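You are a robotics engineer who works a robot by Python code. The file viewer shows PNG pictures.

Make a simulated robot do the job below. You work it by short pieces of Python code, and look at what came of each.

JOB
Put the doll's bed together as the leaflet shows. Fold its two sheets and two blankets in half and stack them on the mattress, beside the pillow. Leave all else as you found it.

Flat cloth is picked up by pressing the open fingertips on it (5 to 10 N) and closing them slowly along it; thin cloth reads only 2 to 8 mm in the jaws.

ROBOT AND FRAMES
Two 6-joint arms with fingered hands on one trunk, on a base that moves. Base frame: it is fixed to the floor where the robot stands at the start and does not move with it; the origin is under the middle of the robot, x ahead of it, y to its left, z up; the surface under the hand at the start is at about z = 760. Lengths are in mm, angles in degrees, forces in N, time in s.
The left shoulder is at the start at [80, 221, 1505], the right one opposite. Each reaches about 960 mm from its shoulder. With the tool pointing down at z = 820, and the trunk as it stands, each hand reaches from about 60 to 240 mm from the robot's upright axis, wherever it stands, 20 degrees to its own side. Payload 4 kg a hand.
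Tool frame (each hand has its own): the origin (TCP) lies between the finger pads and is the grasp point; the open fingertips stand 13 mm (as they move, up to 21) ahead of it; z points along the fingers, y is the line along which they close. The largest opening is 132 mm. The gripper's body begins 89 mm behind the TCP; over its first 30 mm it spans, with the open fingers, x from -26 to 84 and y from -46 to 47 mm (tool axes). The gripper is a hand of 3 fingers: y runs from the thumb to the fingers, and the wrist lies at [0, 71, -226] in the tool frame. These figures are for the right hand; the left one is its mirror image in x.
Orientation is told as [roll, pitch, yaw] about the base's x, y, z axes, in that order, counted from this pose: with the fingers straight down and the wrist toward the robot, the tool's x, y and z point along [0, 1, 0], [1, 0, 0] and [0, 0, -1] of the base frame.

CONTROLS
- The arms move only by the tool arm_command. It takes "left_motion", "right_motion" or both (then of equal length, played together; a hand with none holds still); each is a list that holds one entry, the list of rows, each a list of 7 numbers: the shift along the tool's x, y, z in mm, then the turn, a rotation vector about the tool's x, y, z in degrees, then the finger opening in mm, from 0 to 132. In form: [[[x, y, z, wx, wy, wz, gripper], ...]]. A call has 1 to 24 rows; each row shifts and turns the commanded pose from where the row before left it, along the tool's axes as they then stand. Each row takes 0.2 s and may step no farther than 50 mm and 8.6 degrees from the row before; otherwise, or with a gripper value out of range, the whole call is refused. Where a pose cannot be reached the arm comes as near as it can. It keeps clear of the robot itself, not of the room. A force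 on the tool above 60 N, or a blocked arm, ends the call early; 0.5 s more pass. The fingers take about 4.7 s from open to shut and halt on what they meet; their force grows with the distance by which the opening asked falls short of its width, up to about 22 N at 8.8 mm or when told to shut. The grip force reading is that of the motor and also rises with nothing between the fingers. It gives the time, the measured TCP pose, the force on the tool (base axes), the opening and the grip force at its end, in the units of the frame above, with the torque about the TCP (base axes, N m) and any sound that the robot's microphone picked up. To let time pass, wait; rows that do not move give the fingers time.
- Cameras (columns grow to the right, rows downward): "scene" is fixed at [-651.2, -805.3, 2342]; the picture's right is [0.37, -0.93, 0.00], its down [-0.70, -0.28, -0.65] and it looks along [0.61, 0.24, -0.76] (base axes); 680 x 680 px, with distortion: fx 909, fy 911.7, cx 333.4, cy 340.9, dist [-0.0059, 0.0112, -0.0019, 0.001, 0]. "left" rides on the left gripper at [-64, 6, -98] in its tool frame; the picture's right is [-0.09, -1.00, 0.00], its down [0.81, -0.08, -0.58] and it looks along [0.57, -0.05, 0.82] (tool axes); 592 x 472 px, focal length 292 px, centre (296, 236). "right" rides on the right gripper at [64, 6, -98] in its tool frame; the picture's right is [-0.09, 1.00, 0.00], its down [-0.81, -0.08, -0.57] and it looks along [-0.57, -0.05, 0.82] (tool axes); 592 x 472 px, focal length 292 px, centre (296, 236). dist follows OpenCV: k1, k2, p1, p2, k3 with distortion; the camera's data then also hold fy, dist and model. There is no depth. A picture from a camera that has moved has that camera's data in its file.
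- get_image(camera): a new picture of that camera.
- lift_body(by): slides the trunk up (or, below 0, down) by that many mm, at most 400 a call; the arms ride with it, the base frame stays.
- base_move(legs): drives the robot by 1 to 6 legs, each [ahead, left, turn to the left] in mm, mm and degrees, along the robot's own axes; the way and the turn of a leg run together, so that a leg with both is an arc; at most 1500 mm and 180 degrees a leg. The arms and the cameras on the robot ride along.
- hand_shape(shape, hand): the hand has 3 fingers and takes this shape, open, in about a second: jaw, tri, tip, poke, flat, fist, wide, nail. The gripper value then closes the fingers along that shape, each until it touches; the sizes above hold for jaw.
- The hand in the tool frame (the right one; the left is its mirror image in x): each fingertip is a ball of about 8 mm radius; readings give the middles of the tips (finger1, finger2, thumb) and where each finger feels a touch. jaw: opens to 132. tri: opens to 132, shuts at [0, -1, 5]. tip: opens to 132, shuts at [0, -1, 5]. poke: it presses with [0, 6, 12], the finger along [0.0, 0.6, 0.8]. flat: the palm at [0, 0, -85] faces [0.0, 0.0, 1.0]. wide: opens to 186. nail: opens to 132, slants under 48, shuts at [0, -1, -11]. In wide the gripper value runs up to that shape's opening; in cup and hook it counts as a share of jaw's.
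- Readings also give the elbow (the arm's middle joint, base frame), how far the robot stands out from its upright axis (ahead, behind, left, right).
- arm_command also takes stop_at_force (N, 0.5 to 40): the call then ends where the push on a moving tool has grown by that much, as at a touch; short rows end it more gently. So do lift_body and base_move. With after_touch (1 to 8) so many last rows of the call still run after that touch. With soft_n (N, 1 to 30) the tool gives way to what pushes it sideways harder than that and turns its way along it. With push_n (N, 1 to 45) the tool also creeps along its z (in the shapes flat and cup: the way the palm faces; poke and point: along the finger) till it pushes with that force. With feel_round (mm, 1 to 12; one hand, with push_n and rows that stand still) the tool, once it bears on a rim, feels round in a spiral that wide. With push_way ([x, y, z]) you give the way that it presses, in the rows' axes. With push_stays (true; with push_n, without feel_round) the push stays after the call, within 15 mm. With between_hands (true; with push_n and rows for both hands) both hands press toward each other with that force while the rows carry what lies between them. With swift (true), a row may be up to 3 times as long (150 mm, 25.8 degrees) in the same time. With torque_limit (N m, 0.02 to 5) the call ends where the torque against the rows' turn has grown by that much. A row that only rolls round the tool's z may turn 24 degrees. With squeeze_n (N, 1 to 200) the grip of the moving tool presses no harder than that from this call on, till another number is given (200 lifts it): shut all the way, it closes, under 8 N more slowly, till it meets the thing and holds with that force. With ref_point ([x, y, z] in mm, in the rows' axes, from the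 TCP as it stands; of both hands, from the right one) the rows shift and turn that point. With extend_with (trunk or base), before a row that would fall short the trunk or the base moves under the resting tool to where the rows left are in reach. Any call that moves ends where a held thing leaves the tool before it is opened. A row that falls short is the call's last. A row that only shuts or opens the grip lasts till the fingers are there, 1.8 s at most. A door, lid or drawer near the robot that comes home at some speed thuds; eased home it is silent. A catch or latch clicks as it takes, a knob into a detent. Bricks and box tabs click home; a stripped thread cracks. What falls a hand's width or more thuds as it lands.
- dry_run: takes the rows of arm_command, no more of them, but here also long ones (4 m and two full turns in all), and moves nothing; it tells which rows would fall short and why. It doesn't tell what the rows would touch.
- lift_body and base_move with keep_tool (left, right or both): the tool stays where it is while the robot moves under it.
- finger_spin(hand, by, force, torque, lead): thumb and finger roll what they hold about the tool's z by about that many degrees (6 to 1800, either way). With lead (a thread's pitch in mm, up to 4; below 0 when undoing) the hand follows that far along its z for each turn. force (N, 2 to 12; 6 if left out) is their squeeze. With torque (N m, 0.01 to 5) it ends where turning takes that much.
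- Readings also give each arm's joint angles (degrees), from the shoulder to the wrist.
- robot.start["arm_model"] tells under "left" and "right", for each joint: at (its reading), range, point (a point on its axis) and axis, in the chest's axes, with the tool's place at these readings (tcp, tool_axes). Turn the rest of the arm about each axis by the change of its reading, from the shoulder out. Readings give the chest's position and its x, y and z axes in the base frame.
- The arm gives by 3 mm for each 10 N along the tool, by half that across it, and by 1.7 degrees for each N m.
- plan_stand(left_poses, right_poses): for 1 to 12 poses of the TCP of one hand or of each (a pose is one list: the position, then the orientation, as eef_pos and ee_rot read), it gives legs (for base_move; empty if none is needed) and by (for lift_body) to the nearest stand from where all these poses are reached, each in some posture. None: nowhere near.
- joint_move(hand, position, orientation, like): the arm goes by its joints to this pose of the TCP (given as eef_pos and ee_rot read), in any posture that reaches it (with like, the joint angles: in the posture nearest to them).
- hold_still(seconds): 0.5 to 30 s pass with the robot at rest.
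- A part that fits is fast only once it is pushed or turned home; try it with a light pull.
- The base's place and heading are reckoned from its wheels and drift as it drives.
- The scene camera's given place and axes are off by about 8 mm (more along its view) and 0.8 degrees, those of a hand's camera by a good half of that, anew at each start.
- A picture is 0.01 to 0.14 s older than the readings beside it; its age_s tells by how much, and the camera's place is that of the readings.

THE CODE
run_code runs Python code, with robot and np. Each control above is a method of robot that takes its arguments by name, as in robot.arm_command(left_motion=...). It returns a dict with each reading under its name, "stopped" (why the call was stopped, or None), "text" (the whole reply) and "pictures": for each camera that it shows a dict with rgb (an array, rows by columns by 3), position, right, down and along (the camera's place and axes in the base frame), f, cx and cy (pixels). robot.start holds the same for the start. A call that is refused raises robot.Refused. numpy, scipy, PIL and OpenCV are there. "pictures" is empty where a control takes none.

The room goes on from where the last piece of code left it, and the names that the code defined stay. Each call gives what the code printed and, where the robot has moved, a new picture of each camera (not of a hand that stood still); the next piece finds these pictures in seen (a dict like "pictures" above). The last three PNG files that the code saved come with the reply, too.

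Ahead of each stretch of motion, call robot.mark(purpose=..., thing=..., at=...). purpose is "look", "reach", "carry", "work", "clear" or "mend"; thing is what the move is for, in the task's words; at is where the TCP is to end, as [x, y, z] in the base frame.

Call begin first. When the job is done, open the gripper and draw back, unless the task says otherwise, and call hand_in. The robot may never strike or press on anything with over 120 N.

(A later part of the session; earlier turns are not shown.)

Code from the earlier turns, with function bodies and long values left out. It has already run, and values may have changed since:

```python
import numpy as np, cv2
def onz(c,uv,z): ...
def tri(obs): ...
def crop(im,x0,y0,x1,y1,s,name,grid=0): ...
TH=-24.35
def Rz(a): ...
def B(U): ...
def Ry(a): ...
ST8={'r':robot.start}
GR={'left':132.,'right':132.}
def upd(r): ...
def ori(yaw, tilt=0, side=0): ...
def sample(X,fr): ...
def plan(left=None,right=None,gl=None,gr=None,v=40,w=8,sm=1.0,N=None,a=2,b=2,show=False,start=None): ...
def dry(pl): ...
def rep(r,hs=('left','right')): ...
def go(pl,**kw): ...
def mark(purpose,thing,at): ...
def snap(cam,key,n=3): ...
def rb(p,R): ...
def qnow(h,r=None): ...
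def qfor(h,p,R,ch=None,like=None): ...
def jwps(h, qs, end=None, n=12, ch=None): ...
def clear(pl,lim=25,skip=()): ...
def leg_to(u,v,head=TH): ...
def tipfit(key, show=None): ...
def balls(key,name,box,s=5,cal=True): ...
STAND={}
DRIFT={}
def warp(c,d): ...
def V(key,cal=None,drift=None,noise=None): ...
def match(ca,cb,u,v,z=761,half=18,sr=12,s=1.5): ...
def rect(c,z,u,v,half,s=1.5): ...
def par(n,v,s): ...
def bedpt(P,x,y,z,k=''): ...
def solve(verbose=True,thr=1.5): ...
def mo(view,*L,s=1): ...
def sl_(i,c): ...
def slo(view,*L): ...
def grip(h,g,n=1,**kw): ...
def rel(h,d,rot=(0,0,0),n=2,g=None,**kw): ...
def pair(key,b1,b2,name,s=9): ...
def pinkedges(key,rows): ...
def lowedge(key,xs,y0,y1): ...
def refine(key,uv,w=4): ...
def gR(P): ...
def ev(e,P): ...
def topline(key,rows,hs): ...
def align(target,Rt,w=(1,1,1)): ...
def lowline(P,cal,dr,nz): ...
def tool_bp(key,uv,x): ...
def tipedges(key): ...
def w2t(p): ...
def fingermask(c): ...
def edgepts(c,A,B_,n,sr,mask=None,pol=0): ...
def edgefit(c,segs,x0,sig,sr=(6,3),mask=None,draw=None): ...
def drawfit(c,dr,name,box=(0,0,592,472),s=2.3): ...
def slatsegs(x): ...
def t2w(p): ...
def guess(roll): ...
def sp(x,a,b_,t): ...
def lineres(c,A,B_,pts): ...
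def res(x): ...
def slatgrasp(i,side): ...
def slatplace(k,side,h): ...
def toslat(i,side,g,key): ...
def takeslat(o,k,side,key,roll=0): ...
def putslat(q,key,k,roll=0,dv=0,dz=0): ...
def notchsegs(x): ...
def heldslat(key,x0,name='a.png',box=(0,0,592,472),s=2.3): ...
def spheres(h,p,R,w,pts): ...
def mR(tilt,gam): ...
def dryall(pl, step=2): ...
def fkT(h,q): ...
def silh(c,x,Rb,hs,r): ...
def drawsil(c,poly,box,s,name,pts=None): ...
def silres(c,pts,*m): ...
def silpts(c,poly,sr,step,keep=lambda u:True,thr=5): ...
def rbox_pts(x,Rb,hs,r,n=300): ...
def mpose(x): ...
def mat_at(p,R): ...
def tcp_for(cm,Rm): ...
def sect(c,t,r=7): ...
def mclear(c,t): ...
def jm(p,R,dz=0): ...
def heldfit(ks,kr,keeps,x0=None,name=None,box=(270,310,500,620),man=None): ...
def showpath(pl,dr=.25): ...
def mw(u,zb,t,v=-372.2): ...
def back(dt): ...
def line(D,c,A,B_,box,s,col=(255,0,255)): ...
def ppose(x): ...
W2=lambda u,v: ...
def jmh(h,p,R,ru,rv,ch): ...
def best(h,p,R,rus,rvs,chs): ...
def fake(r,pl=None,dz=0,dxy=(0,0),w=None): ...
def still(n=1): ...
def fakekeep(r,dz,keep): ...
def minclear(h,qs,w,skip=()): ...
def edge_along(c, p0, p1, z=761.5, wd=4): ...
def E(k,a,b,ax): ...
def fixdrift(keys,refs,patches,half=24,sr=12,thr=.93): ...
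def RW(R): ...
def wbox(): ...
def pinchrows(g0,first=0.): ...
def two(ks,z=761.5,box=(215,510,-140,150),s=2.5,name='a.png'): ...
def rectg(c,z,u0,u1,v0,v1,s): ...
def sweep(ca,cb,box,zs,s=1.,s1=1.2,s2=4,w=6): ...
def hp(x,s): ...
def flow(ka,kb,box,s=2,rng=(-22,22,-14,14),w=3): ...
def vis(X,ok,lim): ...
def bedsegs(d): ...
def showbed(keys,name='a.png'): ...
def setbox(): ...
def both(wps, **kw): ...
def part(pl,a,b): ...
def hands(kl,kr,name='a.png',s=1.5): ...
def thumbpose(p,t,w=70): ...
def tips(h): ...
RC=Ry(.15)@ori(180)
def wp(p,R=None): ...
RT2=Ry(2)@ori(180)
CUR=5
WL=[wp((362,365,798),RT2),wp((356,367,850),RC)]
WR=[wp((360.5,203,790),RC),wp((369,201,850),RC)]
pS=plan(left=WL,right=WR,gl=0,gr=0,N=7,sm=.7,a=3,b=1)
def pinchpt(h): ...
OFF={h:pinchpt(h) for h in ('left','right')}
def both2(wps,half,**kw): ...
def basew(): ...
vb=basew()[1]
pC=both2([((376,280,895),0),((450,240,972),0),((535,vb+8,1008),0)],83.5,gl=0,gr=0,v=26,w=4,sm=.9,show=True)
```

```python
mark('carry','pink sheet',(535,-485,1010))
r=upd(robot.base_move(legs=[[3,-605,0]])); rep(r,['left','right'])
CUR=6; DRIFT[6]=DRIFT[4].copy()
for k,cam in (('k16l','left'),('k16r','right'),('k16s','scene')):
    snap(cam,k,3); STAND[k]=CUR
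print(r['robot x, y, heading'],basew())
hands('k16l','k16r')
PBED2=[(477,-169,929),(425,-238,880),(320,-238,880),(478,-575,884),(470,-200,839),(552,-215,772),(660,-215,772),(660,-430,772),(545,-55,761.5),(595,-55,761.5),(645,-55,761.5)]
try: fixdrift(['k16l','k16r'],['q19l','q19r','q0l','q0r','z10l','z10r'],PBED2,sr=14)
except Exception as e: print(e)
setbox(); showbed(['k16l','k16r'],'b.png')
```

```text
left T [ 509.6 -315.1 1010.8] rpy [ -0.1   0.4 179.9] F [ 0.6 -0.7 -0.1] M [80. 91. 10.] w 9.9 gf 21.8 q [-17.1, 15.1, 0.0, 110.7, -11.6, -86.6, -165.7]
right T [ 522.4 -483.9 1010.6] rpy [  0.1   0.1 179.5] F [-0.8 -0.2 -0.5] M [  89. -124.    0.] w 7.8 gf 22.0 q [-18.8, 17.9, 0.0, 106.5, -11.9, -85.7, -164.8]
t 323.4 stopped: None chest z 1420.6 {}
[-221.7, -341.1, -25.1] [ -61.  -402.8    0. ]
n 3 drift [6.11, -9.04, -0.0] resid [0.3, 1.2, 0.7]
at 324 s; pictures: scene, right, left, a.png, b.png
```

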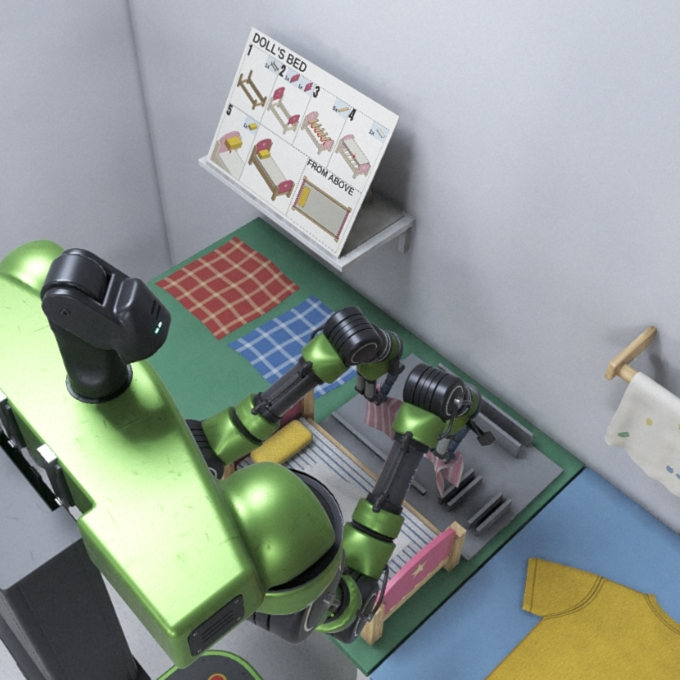

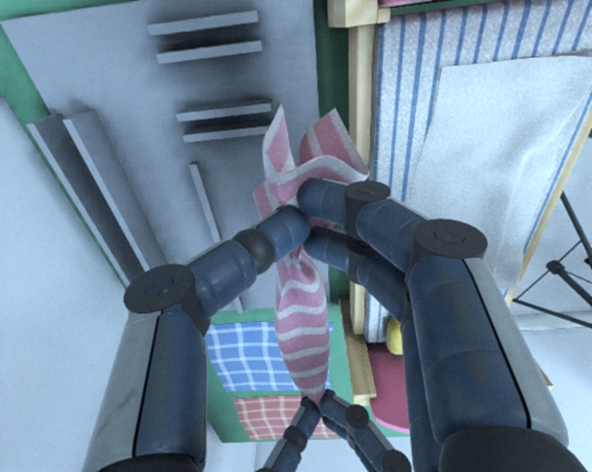

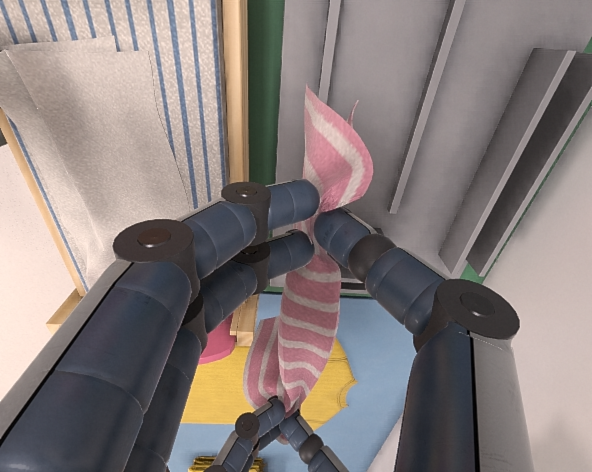

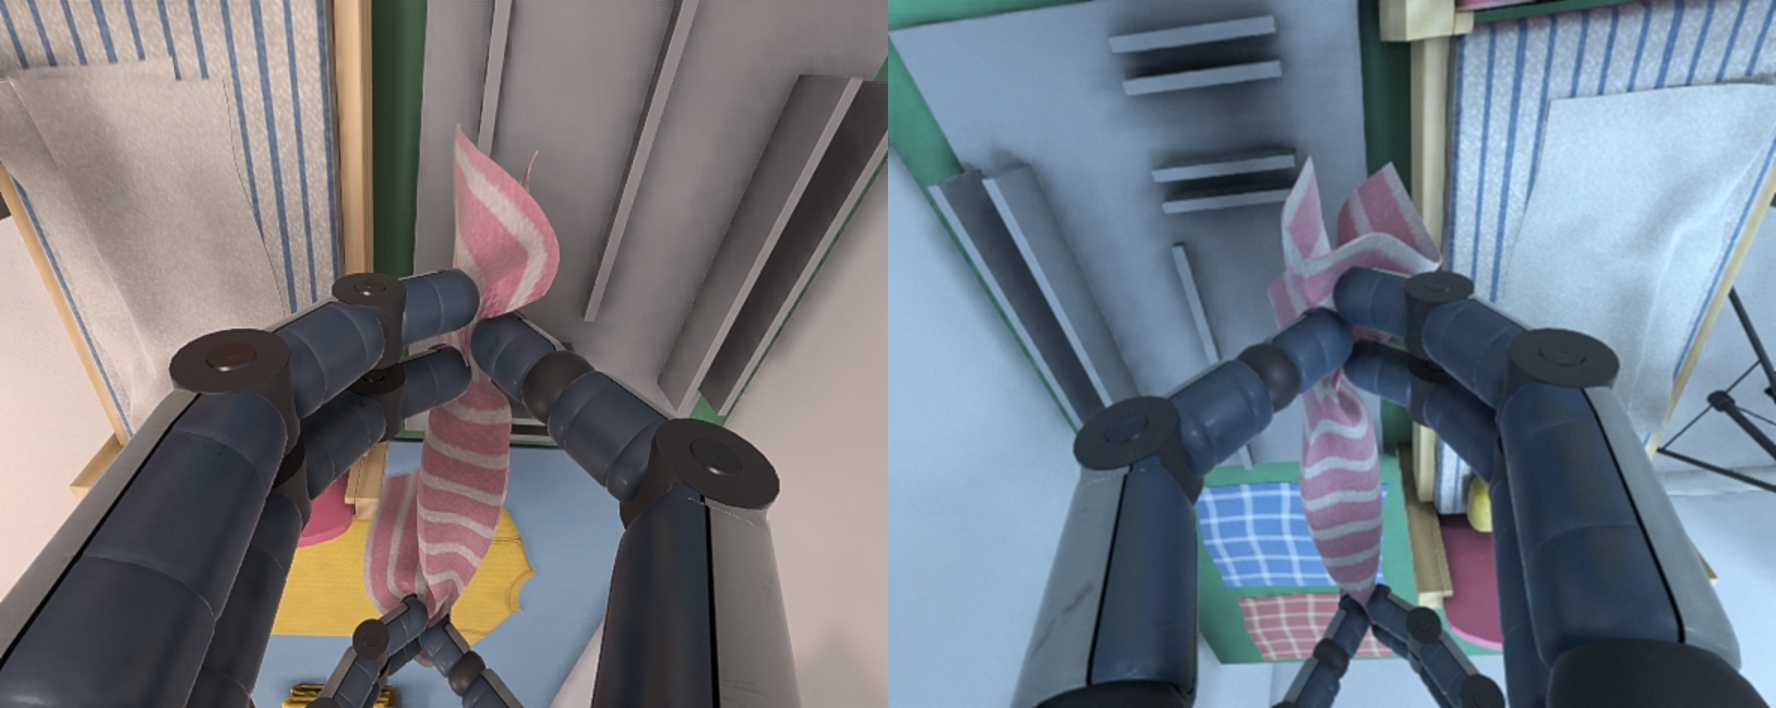

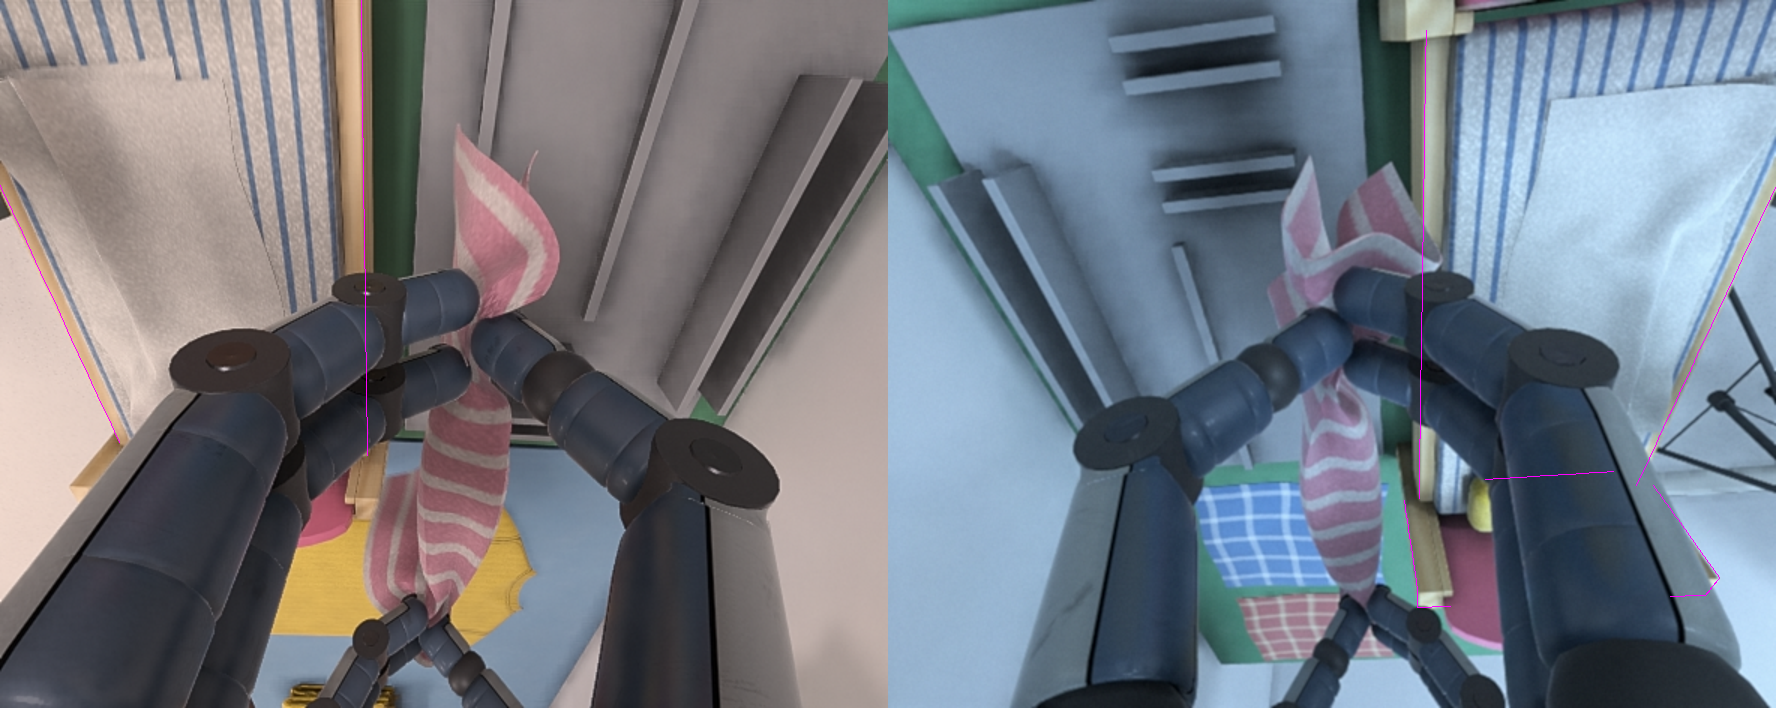

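```python
L,Rr_,S=V('k16l'),V('k16r'),V('k16s')
for z in (890,900,910):
    print(z,[onz(L,uv,z).round(0).tolist() for uv in ((306,84),(358,99))],[onz(Rr_,uv,z).round(0).tolist() for uv in ((335,108),(282,104))])
print(tri([(Rr_,(335,108)),(L,(258,318))]))
crop(S['rgb'],350,380,490,510,7,'a.png')
two(['k16l','k16r'],z=859,box=(270,490,-590,-230),s=2.4,name='b.png')
vm=-402
for TL in (40,48):
    LAY=[((486,vm,990),3),((455,vm,971),8),((414,vm,939),18),((370,vm,905),TL*.75),((327,vm,885),TL)]
    pL=both2(LAY,83.5,gl=0,gr=0,v=16,w=4,sm=.8); clear(pL); dryall(pL)
```

```text
890 [[[526.0, -290.0, 890.0]], [[563.0, -296.0, 890.0]]] [[[501.0, -512.0, 890.0]], [[538.0, -518.0, 890.0]]]
900 [[[526.0, -289.0, 900.0]], [[561.0, -295.0, 900.0]]] [[[502.0, -514.0, 900.0]], [[538.0, -520.0, 900.0]]]
910 [[[525.0, -288.0, 910.0]], [[558.0, -293.0, 910.0]]] [[[503.0, -516.0, 910.0]], [[537.0, -522.0, 910.0]]]
(array([ 501.3, -514.2,  900.5]), [[1.7, -0.2], [1.1, -0.0]])
left N 18 step 15.2 3.2 ikerr 0.3 margins [53. 32. 21. 81. 29.  6.] dq 11.0 qend [-54. -34. 116. -83. -54. -88.]
right N 18 step 15.0 3.2 ikerr 0.3 margins [52. 36. 24. 83. 30.  7.] dq 10.0 qend [-55. -30. 116. -81. -54. -92.]
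left clearance {'mattress': (5, 'finger', 17)}
right clearance {'mattress': (14, 'finger', 17)}
arm to arm (51, 'wrist', 'wrist', 5)
['every row is in reach']
left N 19 step 15.2 3.8 ikerr 0.3 margins [48. 32. 21. 69. 29.  6.] dq 12.0 qend [-59. -34. 111. -95. -60. -76.]
right N 19 step 15.1 3.8 ikerr 0.3 margins [47. 35. 24. 70. 30.  7.] dq 11.0 qend [-60. -31. 111. -94. -59. -80.]
left clearance {'railN': (21, 'finger', 18), 'mattress': (3, 'finger', 18)}
right clearance {'mattress': (13, 'finger', 18)}
arm to arm (51, 'wrist', 'wrist', 4)
['every row is in reach']
at 324 s; pictures: scene, a.png, b.png
```

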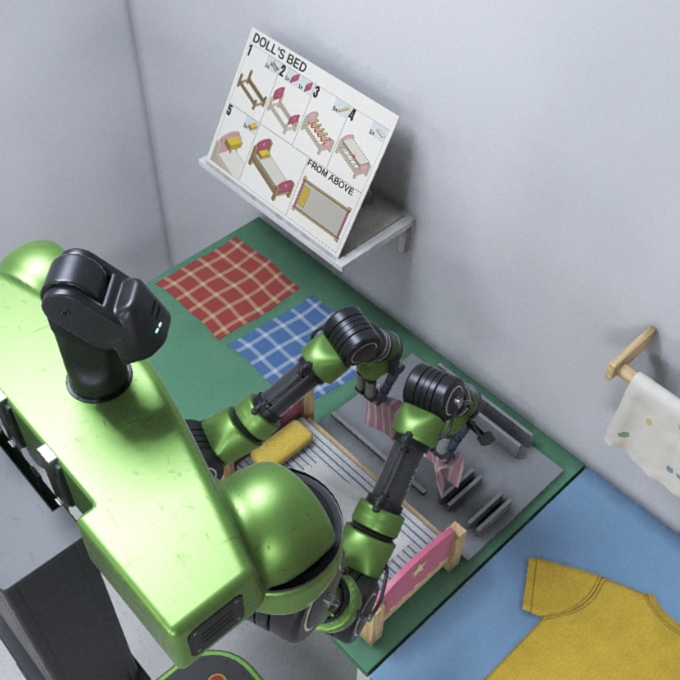

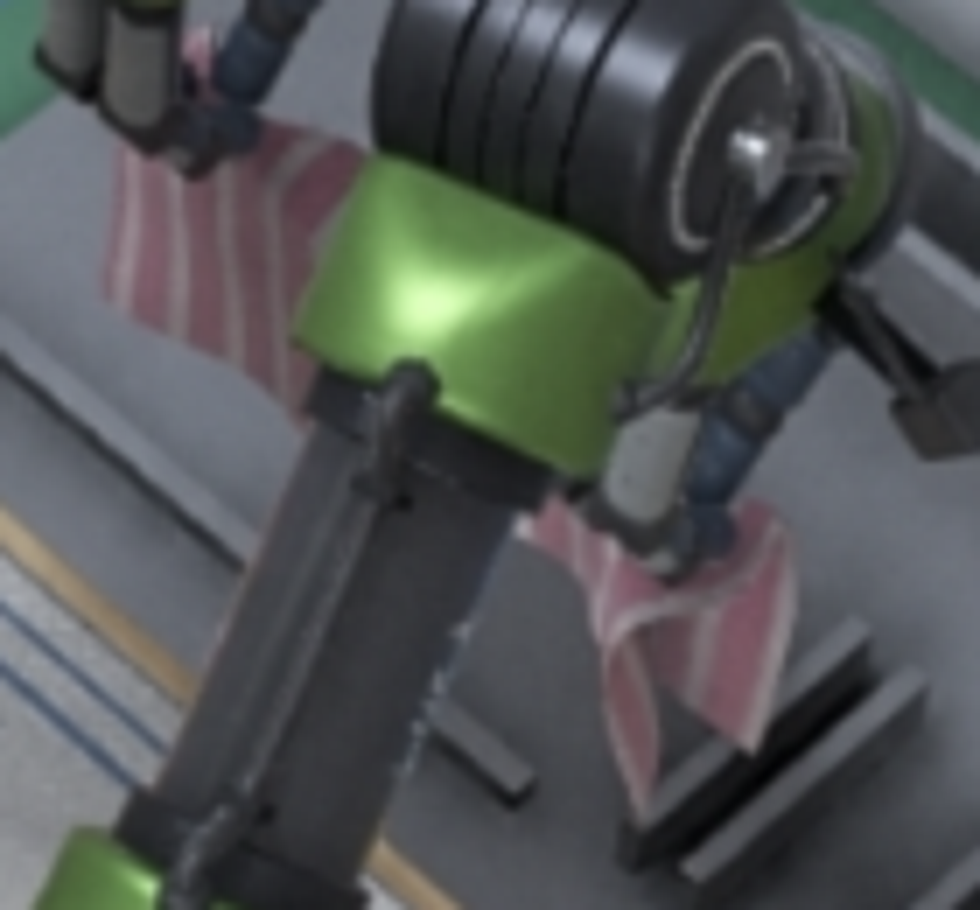

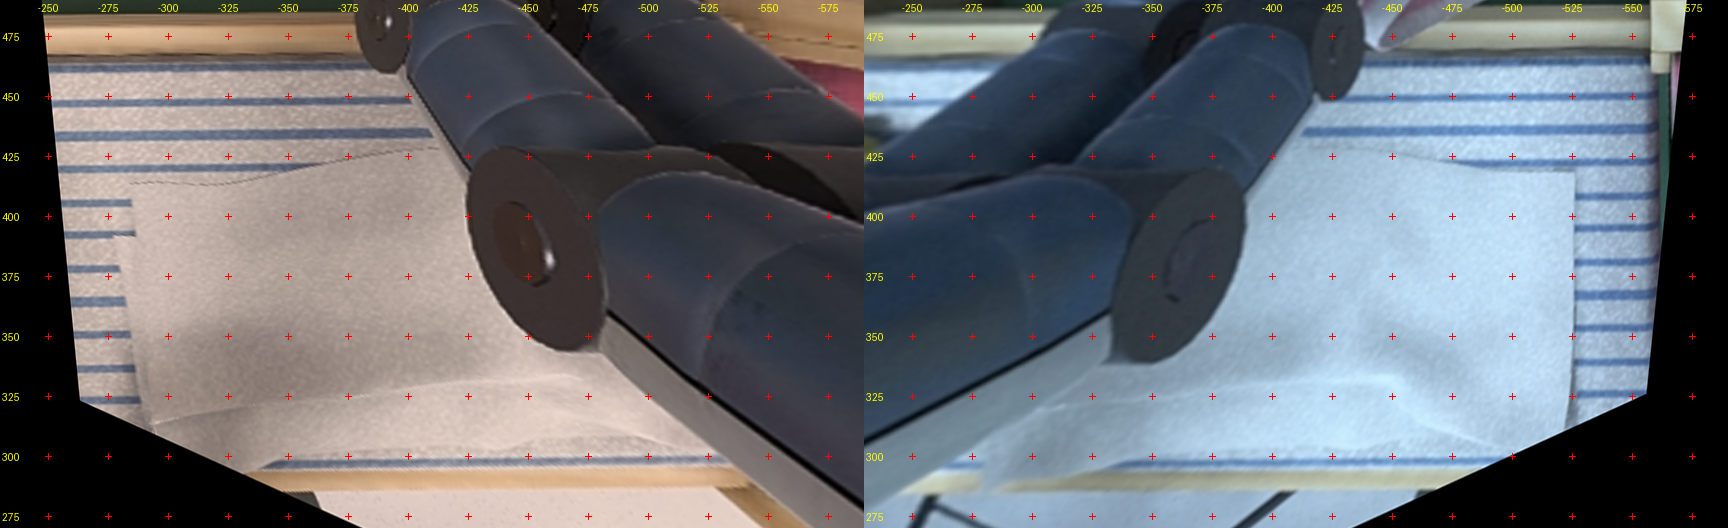

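```python
vm=-405
LAY=[((492,vm-1,981),2),((462,vm,964),6),((420,vm,955),13),((385,vm,938),21),((352,vm,912),32),((323,vm,886),42)]
pL=both2(LAY,83.5,gl=0,gr=0,v=17,w=4,sm=.7); clear(pL)
if dryall(pL):
    n=len(pL['left']['rows']); print(n)
    mark('carry','pink sheet',(323,vm-83.5,886)); go(pL)
    for k,cam in (('k17l','left'),('k17r','right'),('k17s','scene')):
        snap(cam,k,3); STAND[k]=CUR
    hands('k17l','k17r'); two(['k17l','k17r'],z=862,box=(270,490,-570,-230),s=2.5,name='b.png'); print(tips('left'),tips('right'))
```

```text
left N 17 step 16.9 4.0 ikerr 0.3 margins [50. 32. 19. 78. 29.  6.] dq 12.0 qend [-57. -34. 115. -86. -58. -85.]
right N 17 step 16.8 4.0 ikerr 0.3 margins [50. 35. 21. 80. 30.  7.] dq 11.0 qend [-57. -31. 115. -84. -56. -88.]
left clearance {'mattress': (6, 'finger', 16)}
right clearance {'mattress': (15, 'finger', 16)}
arm to arm (51, 'wrist', 'wrist', 3)
['every row is in reach']
17
left T [ 305.2 -313.7  878.3] rpy [  -0.2   42.1 -180. ] F [ 2.   1.4 -0.6] M [-120.  143. -220.] w 9.9 gf 22.6 q [-57.9, -34.0, 0.0, 115.2, -86.2, -58.2, -84.6]
right T [ 315.7 -480.2  886.9] rpy [  0.   42.1 180. ] F [ 0.3  2.5 -1.3] M [-264. -120. -300.] w 7.5 gf 22.0 q [-57.2, -31.2, 0.0, 115.2, -84.5, -56.1, -88.1]
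t 328.2 stopped: None chest z 1420.6 {"left joints allow a turn about the tool's z of": [40.0, -290.0], "right joints allow a turn about the tool's z of": [290.0, -40.0]}
[[ 316.8 -310.9  880.5]
 [ 317.5 -334.2  881.3]
 [ 328.4 -322.6  891.6]] [[ 320.1 -501.3  880.2]
 [ 318.6 -477.7  879.1]
 [ 327.2 -488.9  891.9]]
at 328 s; pictures: scene, right, left, a.png, b.png
```

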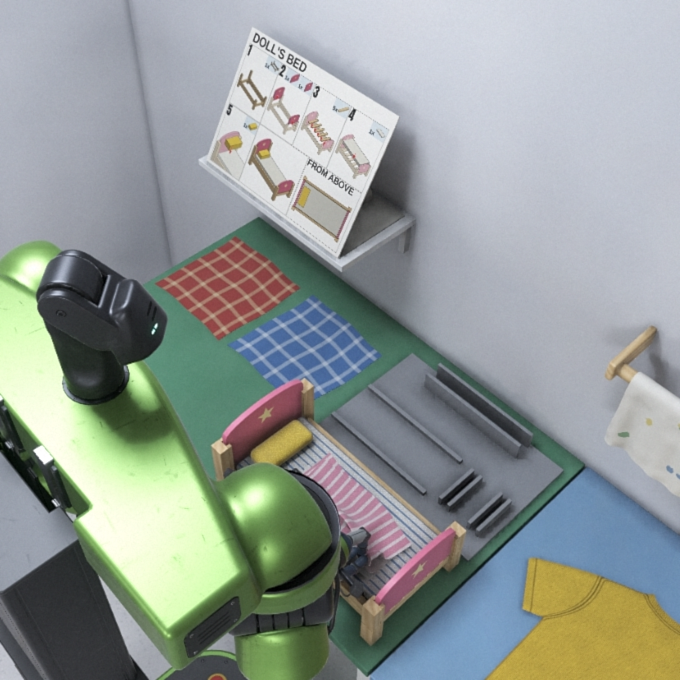

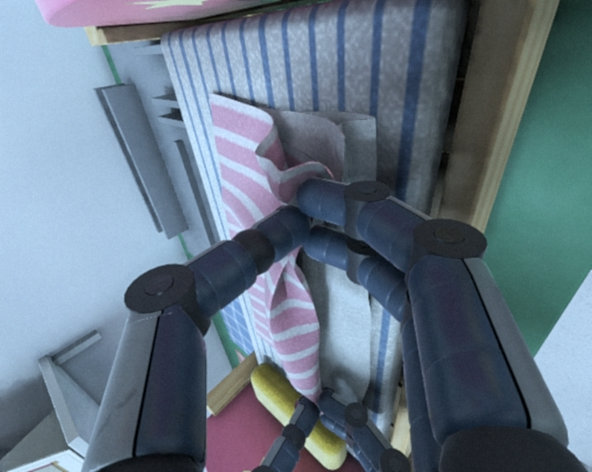

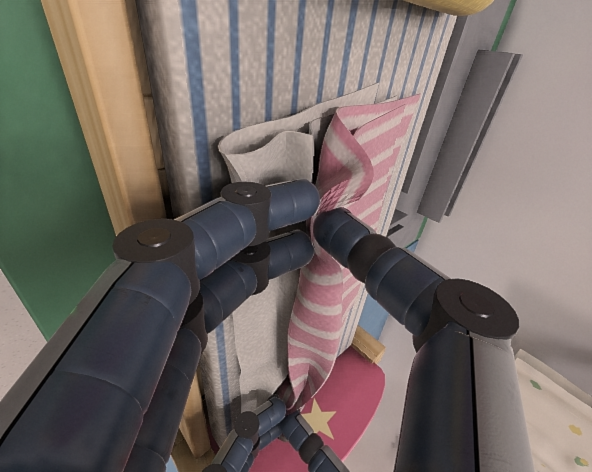

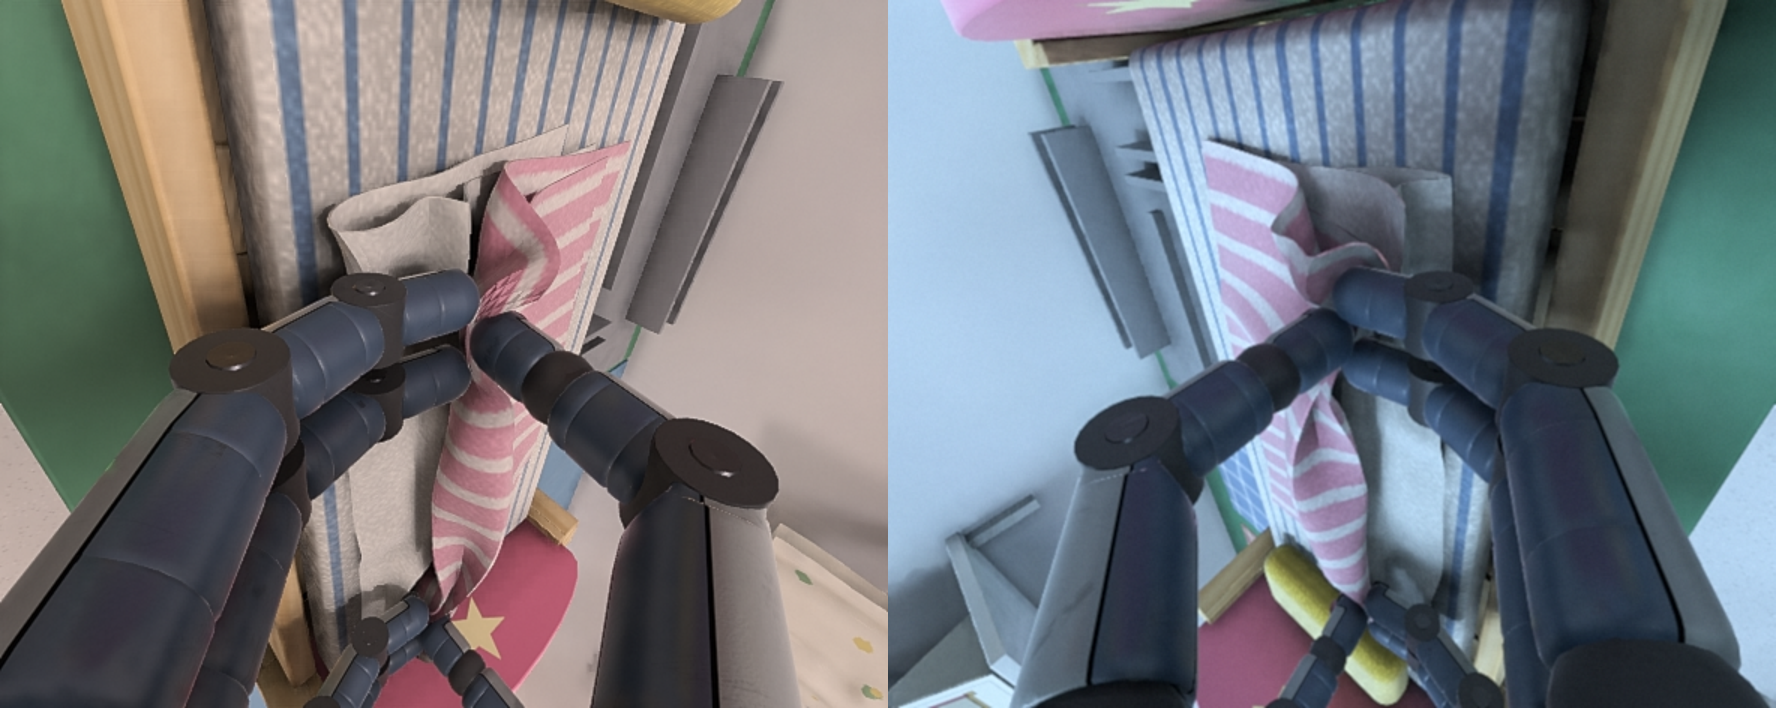

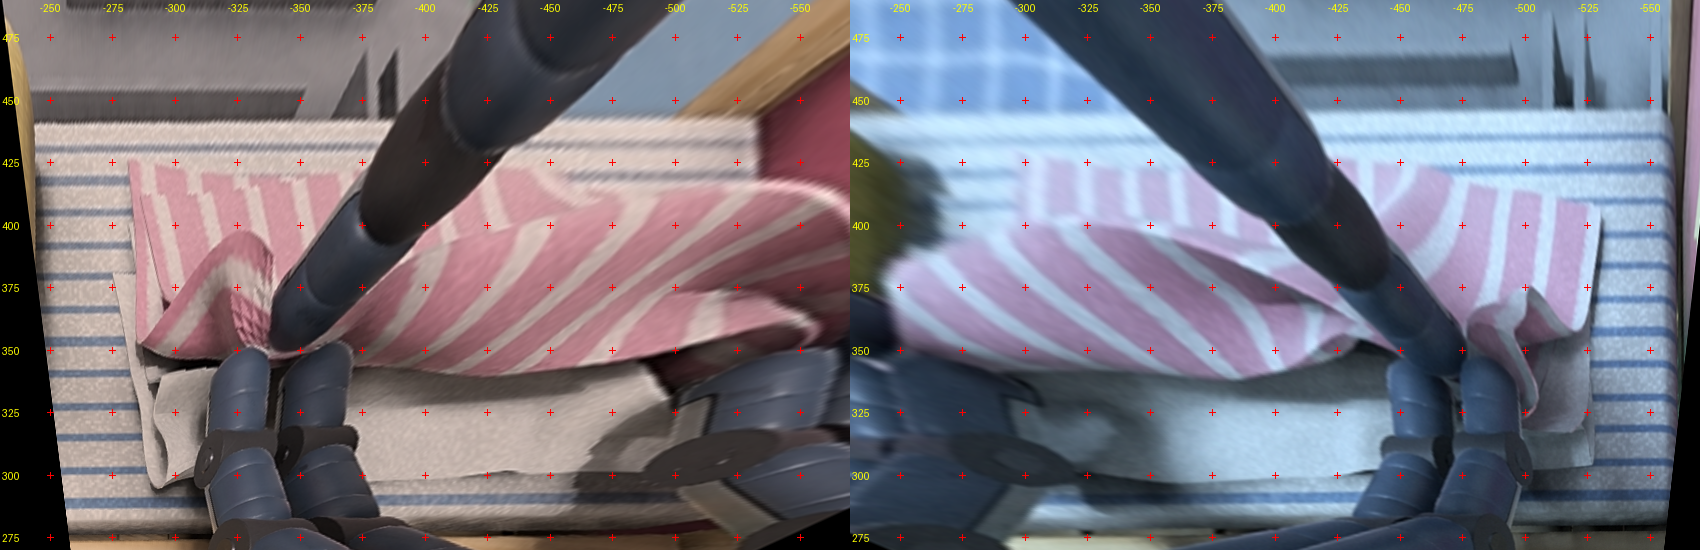

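```python
R46=Ry(-46)@ori(180)
def fin(h,pp,R,yoff): return (w2t(np.array(pp,float)-R@[0,yoff,2]),RW(R))
pA=plan(left=[fin('left',(310,vm+83.5,886),R46,-13.9)],right=[fin('right',(314,vm-83.5,886),R46,-.4)],gl=0,gr=0,N=3,sm=.5,a=1,b=1)
go(pA)
# open: the lower fingers stay where they are
mark('clear','pink sheet',(322,vm-83.5,900))
pr=np.array([.15,.22,.23,.22,.18])
rl=[[0,-27*s,-3*s,0,0,0,28] for s in pr]; rr=[[0,-16*s,-3*s,0,0,0,28] for s in pr]
r=upd(robot.arm_command(left_motion=[rl],right_motion=[rr])); GR['left']=GR['right']=28; rep(r,['left','right']); print(tips('left'),tips('right'))
for k,cam in (('k18l','left'),('k18r','right')):
    snap(cam,k,3); STAND[k]=CUR
hands('k18l','k18r'); two(['k18l','k18r'],z=862,box=(270,490,-570,-230),s=2.5,name='b.png')
```

```text
left N 3 step 6.2 2.0 ikerr 0.2 margins [44. 31. 33. 73. 51. 89.] dq 3.0 qend [-63. -35. 113. -91. -64. -79.]
right N 3 step 4.7 2.0 ikerr 0.2 margins [46. 34. 32. 74. 55. 85.] dq 3.0 qend [-61. -32. 113. -90. -60. -82.]
left T [ 293.2 -312.2  877.4] rpy [  0.2  45.9 180. ] F [ 1.7  1.2 -0.1] M [ -92.  156. -210.] w 9.9 gf 21.8 q [-64.0, -35.2, 0.0, 113.1, -91.4, -64.2, -78.3]
right T [ 306.2 -479.   887.1] rpy [  0.1  46.  180. ] F [ 0.4  2.4 -2. ] M [-210. -216. -310.] w 7.5 gf 22.4 q [-62.4, -31.9, 0.0, 113.2, -90.2, -61.4, -82.3]
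t 329.2 stopped: None chest z 1420.6 {"left joints allow a turn about the tool's z of": [50.0, -290.0], "right joints allow a turn about the tool's z of": [290.0, -40.0]}
left T [ 309.4 -312.1  898.3] rpy [  0.2  45.9 179.9] F [1.6 1.5 0.2] M [-113.  201. -250.] w 27.6 gf 0.1 q [-58.2, -35.0, 0.0, 116.7, -90.3, -58.5, -82.6]
right T [ 314.7 -479.3  900.5] rpy [   0.2   46.  -180. ] F [ 0.5  3.  -1.6] M [-283. -150. -400.] w 27.3 gf 0.0 q [-59.8, -31.8, 0.0, 115.5, -89.1, -58.8, -85.1]
t 330.7 stopped: None chest z 1420.6 {"left joints allow a turn about the tool's z of": [40.0, -290.0], "right joints allow a turn about the tool's z of": [290.0, -40.0]}
[[ 303.9 -308.7  879.6]
 [ 305.1 -333.3  879.4]
 [ 334.2 -321.3  911.5]] [[ 310.2 -500.4  880.3]
 [ 308.5 -476.6  881.1]
 [ 339.7 -488.1  914. ]]
at 331 s; pictures: scene, right, left, a.png, b.png
```

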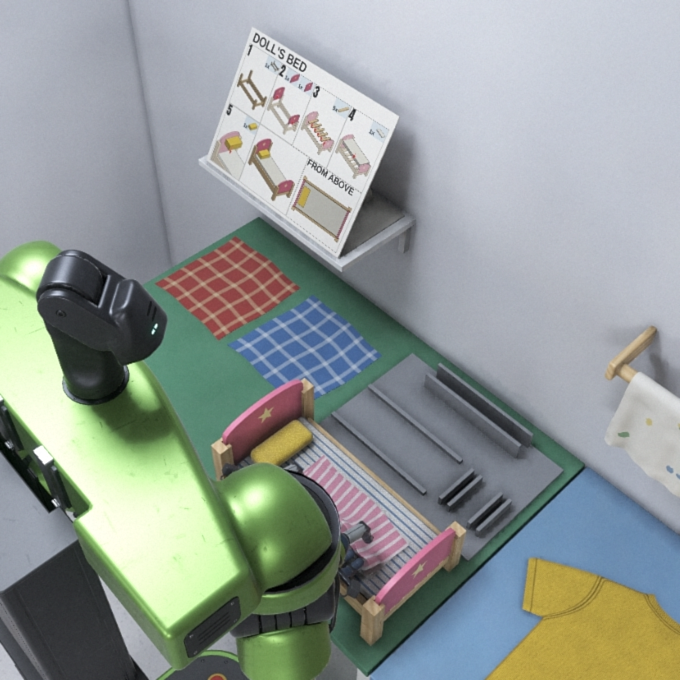

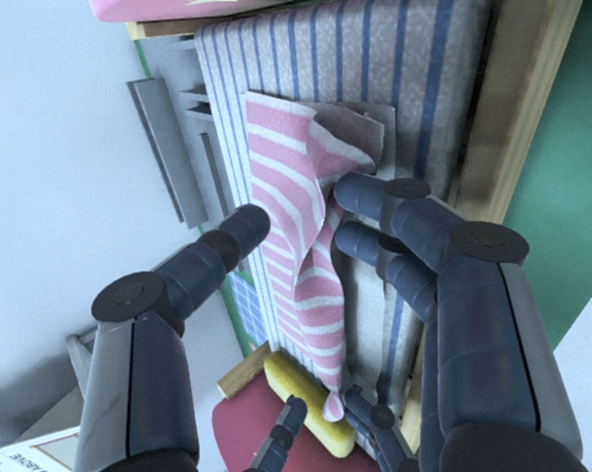

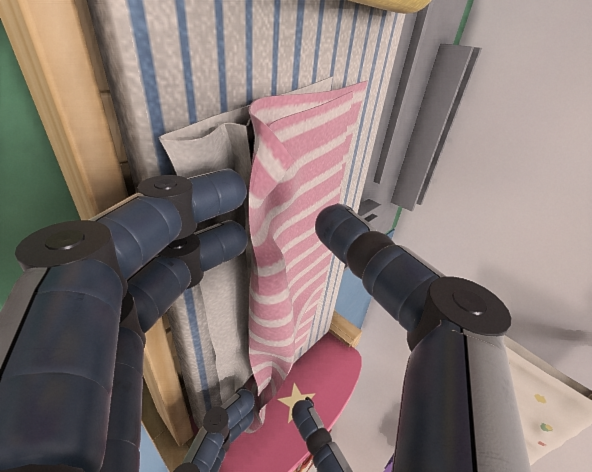

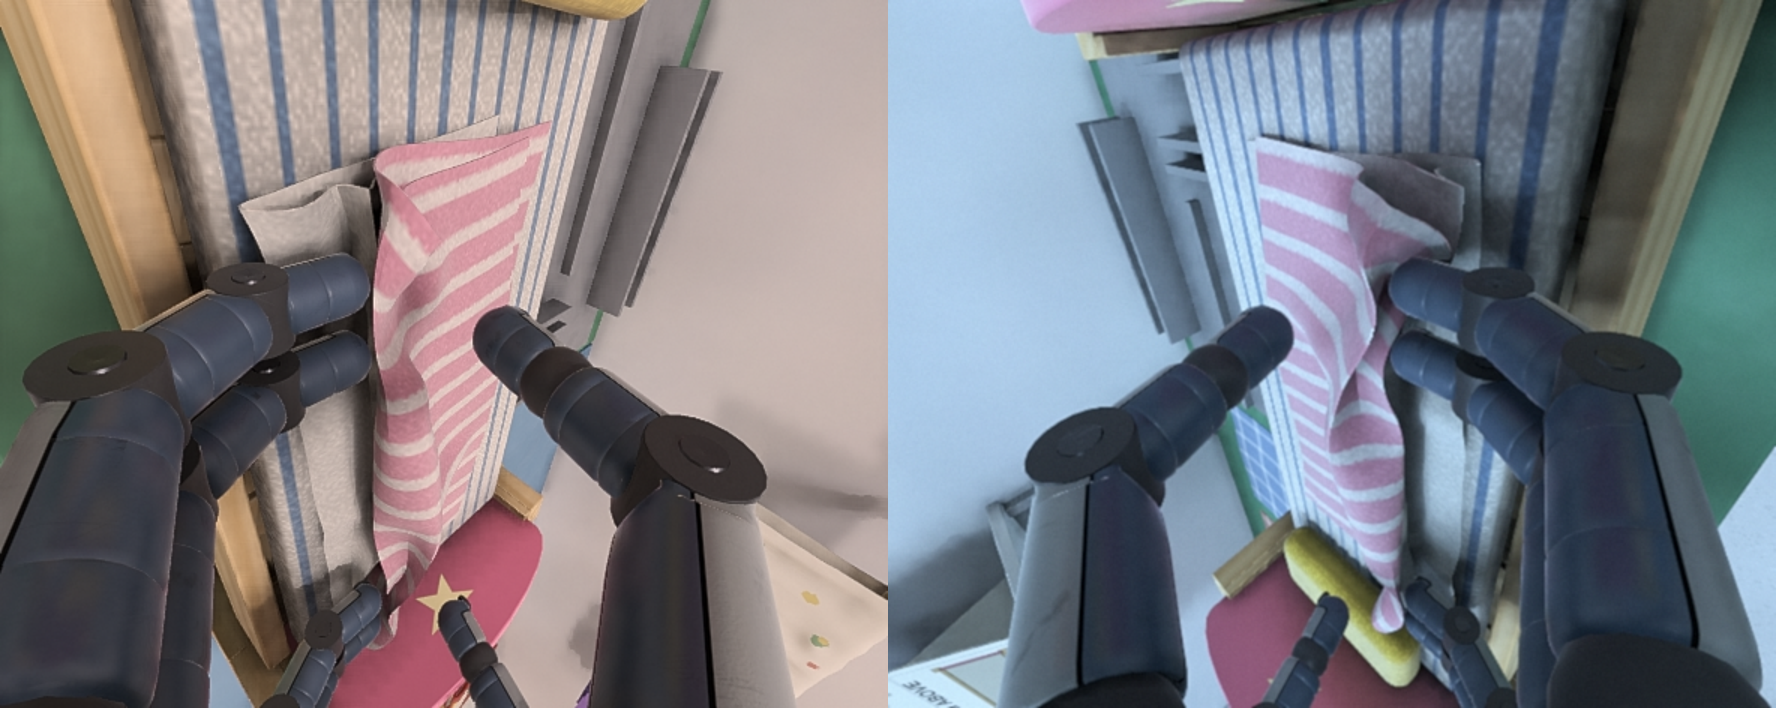

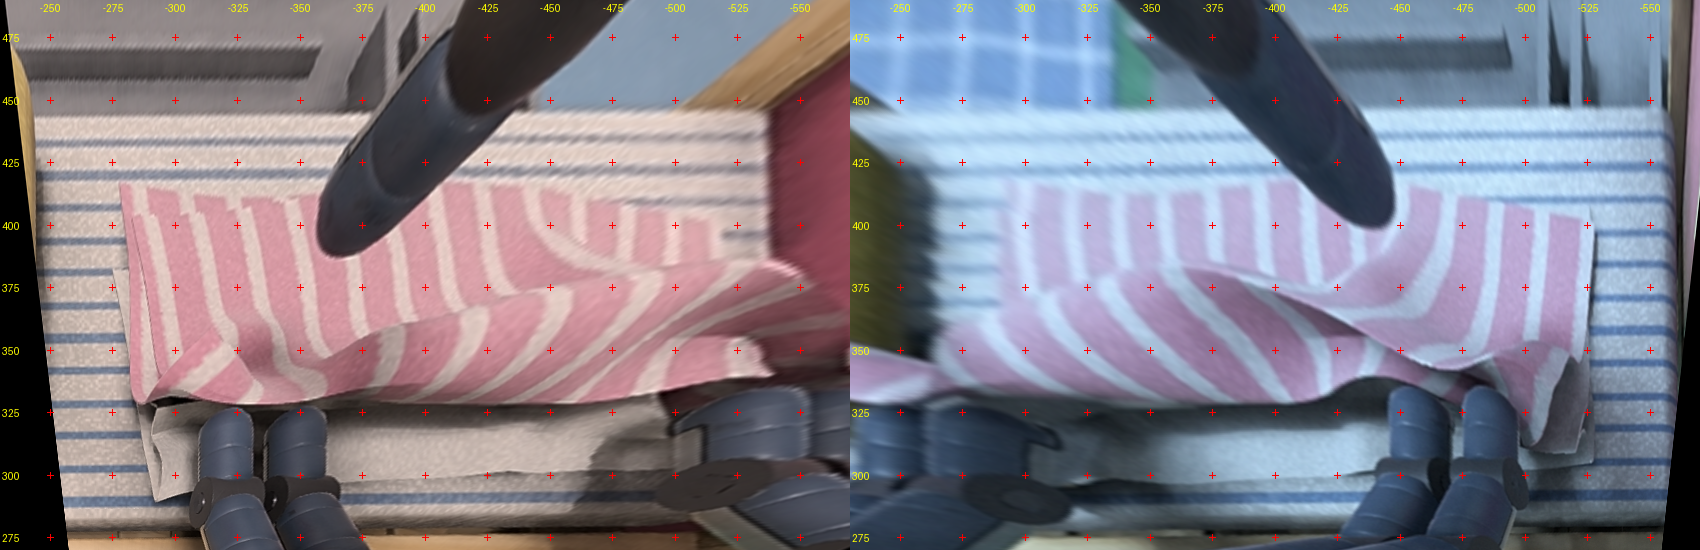

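```python
def tp(v,u,z,t,w):  # pose from the thumb's tip
    return thumbpose((u,v,z),t,w)
W={h:[tp(v,343,912,36,40),tp(v,352,903,18,54)] for h,v in (('left',vm+83.5),('right',vm-83.5))}
pS=plan(**W,gl=54,gr=54,N=8,sm=.6,a=1,b=2,show=True); clear(pS)
if dryall(pS):
    go(pS); print(tips('left'),tips('right'))
    for k,cam in (('k19l','left'),('k19r','right')):
        snap(cam,k,3); STAND[k]=CUR
    hands('k19l','k19r'); two(['k19l','k19r'],z=866,box=(270,490,-570,-230),s=2.5,name='b.png')
```

```text
left N 8 step 0.6 4.3 ikerr 0.1 margins [51. 31. 20. 77. 59. 42.] dq 8.0 qend [ -39.  -28.  127.  -41.  -56. -130.]
   [ 310. -312.  898.] [-56. -35. 118. -87. -56. -86.] 0 elbow [ -81.  -31. 1091.] wrist [ 103. -311. 1012.]
   [ 310. -312.  898.] [-53. -34. 120. -80. -54. -93.] 0 elbow [ -87.  -38. 1089.] wrist [ 112. -312. 1028.]
   [ 311. -312.  898.] [ -50.  -33.  122.  -72.  -52. -100.] 0 elbow [ -92.  -47. 1087.] wrist [ 123. -312. 1042.]
   [ 311. -312.  898.] [ -47.  -33.  124.  -64.  -52. -108.] 0 elbow [ -94.  -57. 1084.] wrist [ 134. -313. 1055.]
   [ 311. -312.  897.] [ -45.  -31.  125.  -56.  -52. -116.] 0 elbow [ -95.  -68. 1080.] wrist [ 146. -313. 1067.]
   [ 310. -312.  897.] [ -42.  -30.  126.  -48.  -54. -124.] 0 elbow [ -94.  -80. 1076.] wrist [ 159. -313. 1079.]
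   [ 310. -312.  896.] [ -40.  -28.  127.  -43.  -55. -129.] 0 elbow [ -92.  -89. 1073.] wrist [ 170. -313. 1086.]
   [ 310. -312.  896.] [ -39.  -28.  127.  -41.  -56. -130.] 0 elbow [ -91.  -92. 1071.] wrist [ 173. -313. 1089.]
right N 8 step 1.7 4.3 ikerr 0.1 margins [49. 34. 21. 78. 57. 43.] dq 8.0 qend [ -43.  -25.  126.  -42.  -58. -129.]
   [ 314. -479.  900.] [-58. -32. 117. -86. -57. -88.] 0 elbow [ -76. -763. 1081.] wrist [ 107. -479. 1014.]
   [ 312. -479.  899.] [-56. -31. 119. -79. -55. -94.] 0 elbow [ -80. -758. 1081.] wrist [ 114. -479. 1028.]
   [ 311. -479.  899.] [ -54.  -31.  121.  -71.  -54. -101.] 0 elbow [ -84. -752. 1079.] wrist [ 123. -479. 1042.]
   [ 311. -479.  898.] [ -51.  -30.  123.  -64.  -54. -108.] 0 elbow [ -86. -743. 1077.] wrist [ 134. -479. 1055.]
   [ 311. -479.  897.] [ -48.  -29.  124.  -56.  -54. -116.] 0 elbow [ -86. -733. 1073.] wrist [ 146. -479. 1067.]
   [ 310. -479.  897.] [ -46.  -27.  125.  -49.  -56. -123.] 0 elbow [ -85. -722. 1070.] wrist [ 159. -479. 1079.]
   [ 310. -479.  896.] [ -44.  -26.  125.  -43.  -58. -128.] 0 elbow [ -82. -713. 1067.] wrist [ 170. -479. 1086.]
   [ 310. -479.  896.] [ -43.  -25.  126.  -42.  -58. -129.] 0 elbow [ -81. -710. 1066.] wrist [ 173. -480. 1089.]
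left clearance {'mattress': (7, 'finger', 0)}
right clearance {'mattress': (9, 'finger', 0)}
arm to arm (51, 'wrist', 'wrist', 7)
['every row is in reach']
left T [ 310.5 -311.8  896.2] rpy [  0.   18.1 180. ] F [ 1.2  0.1 -0.4] M [-12. 148. -30.] w 53.6 gf 0.1 q [-39.5, -28.4, 0.0, 127.4, -41.4, -56.2, -129.7]
right T [ 310.4 -479.7  896.1] rpy [  -0.2   17.9 -180. ] F [ 0.1  1.5 -0.9] M [-221.  -45. -110.] w 53.0 gf 0.0 q [-43.3, -25.8, 0.0, 125.9, -42.1, -58.4, -128.7]
t 332.6 stopped: None chest z 1420.6 {"left joints allow a turn about the tool's z of": [20.0, -80.0], "right joints allow a turn about the tool's z of": [80.0, -20.0]}
[[ 284.3 -308.8  880.3]
 [ 284.7 -333.2  879.8]
 [ 352.  -321.   903.7]] [[ 287.2 -500.5  880.1]
 [ 284.7 -477.4  881.2]
 [ 352.  -488.2  903.7]]
at 333 s; pictures: scene, right, left, a.png, b.png
```

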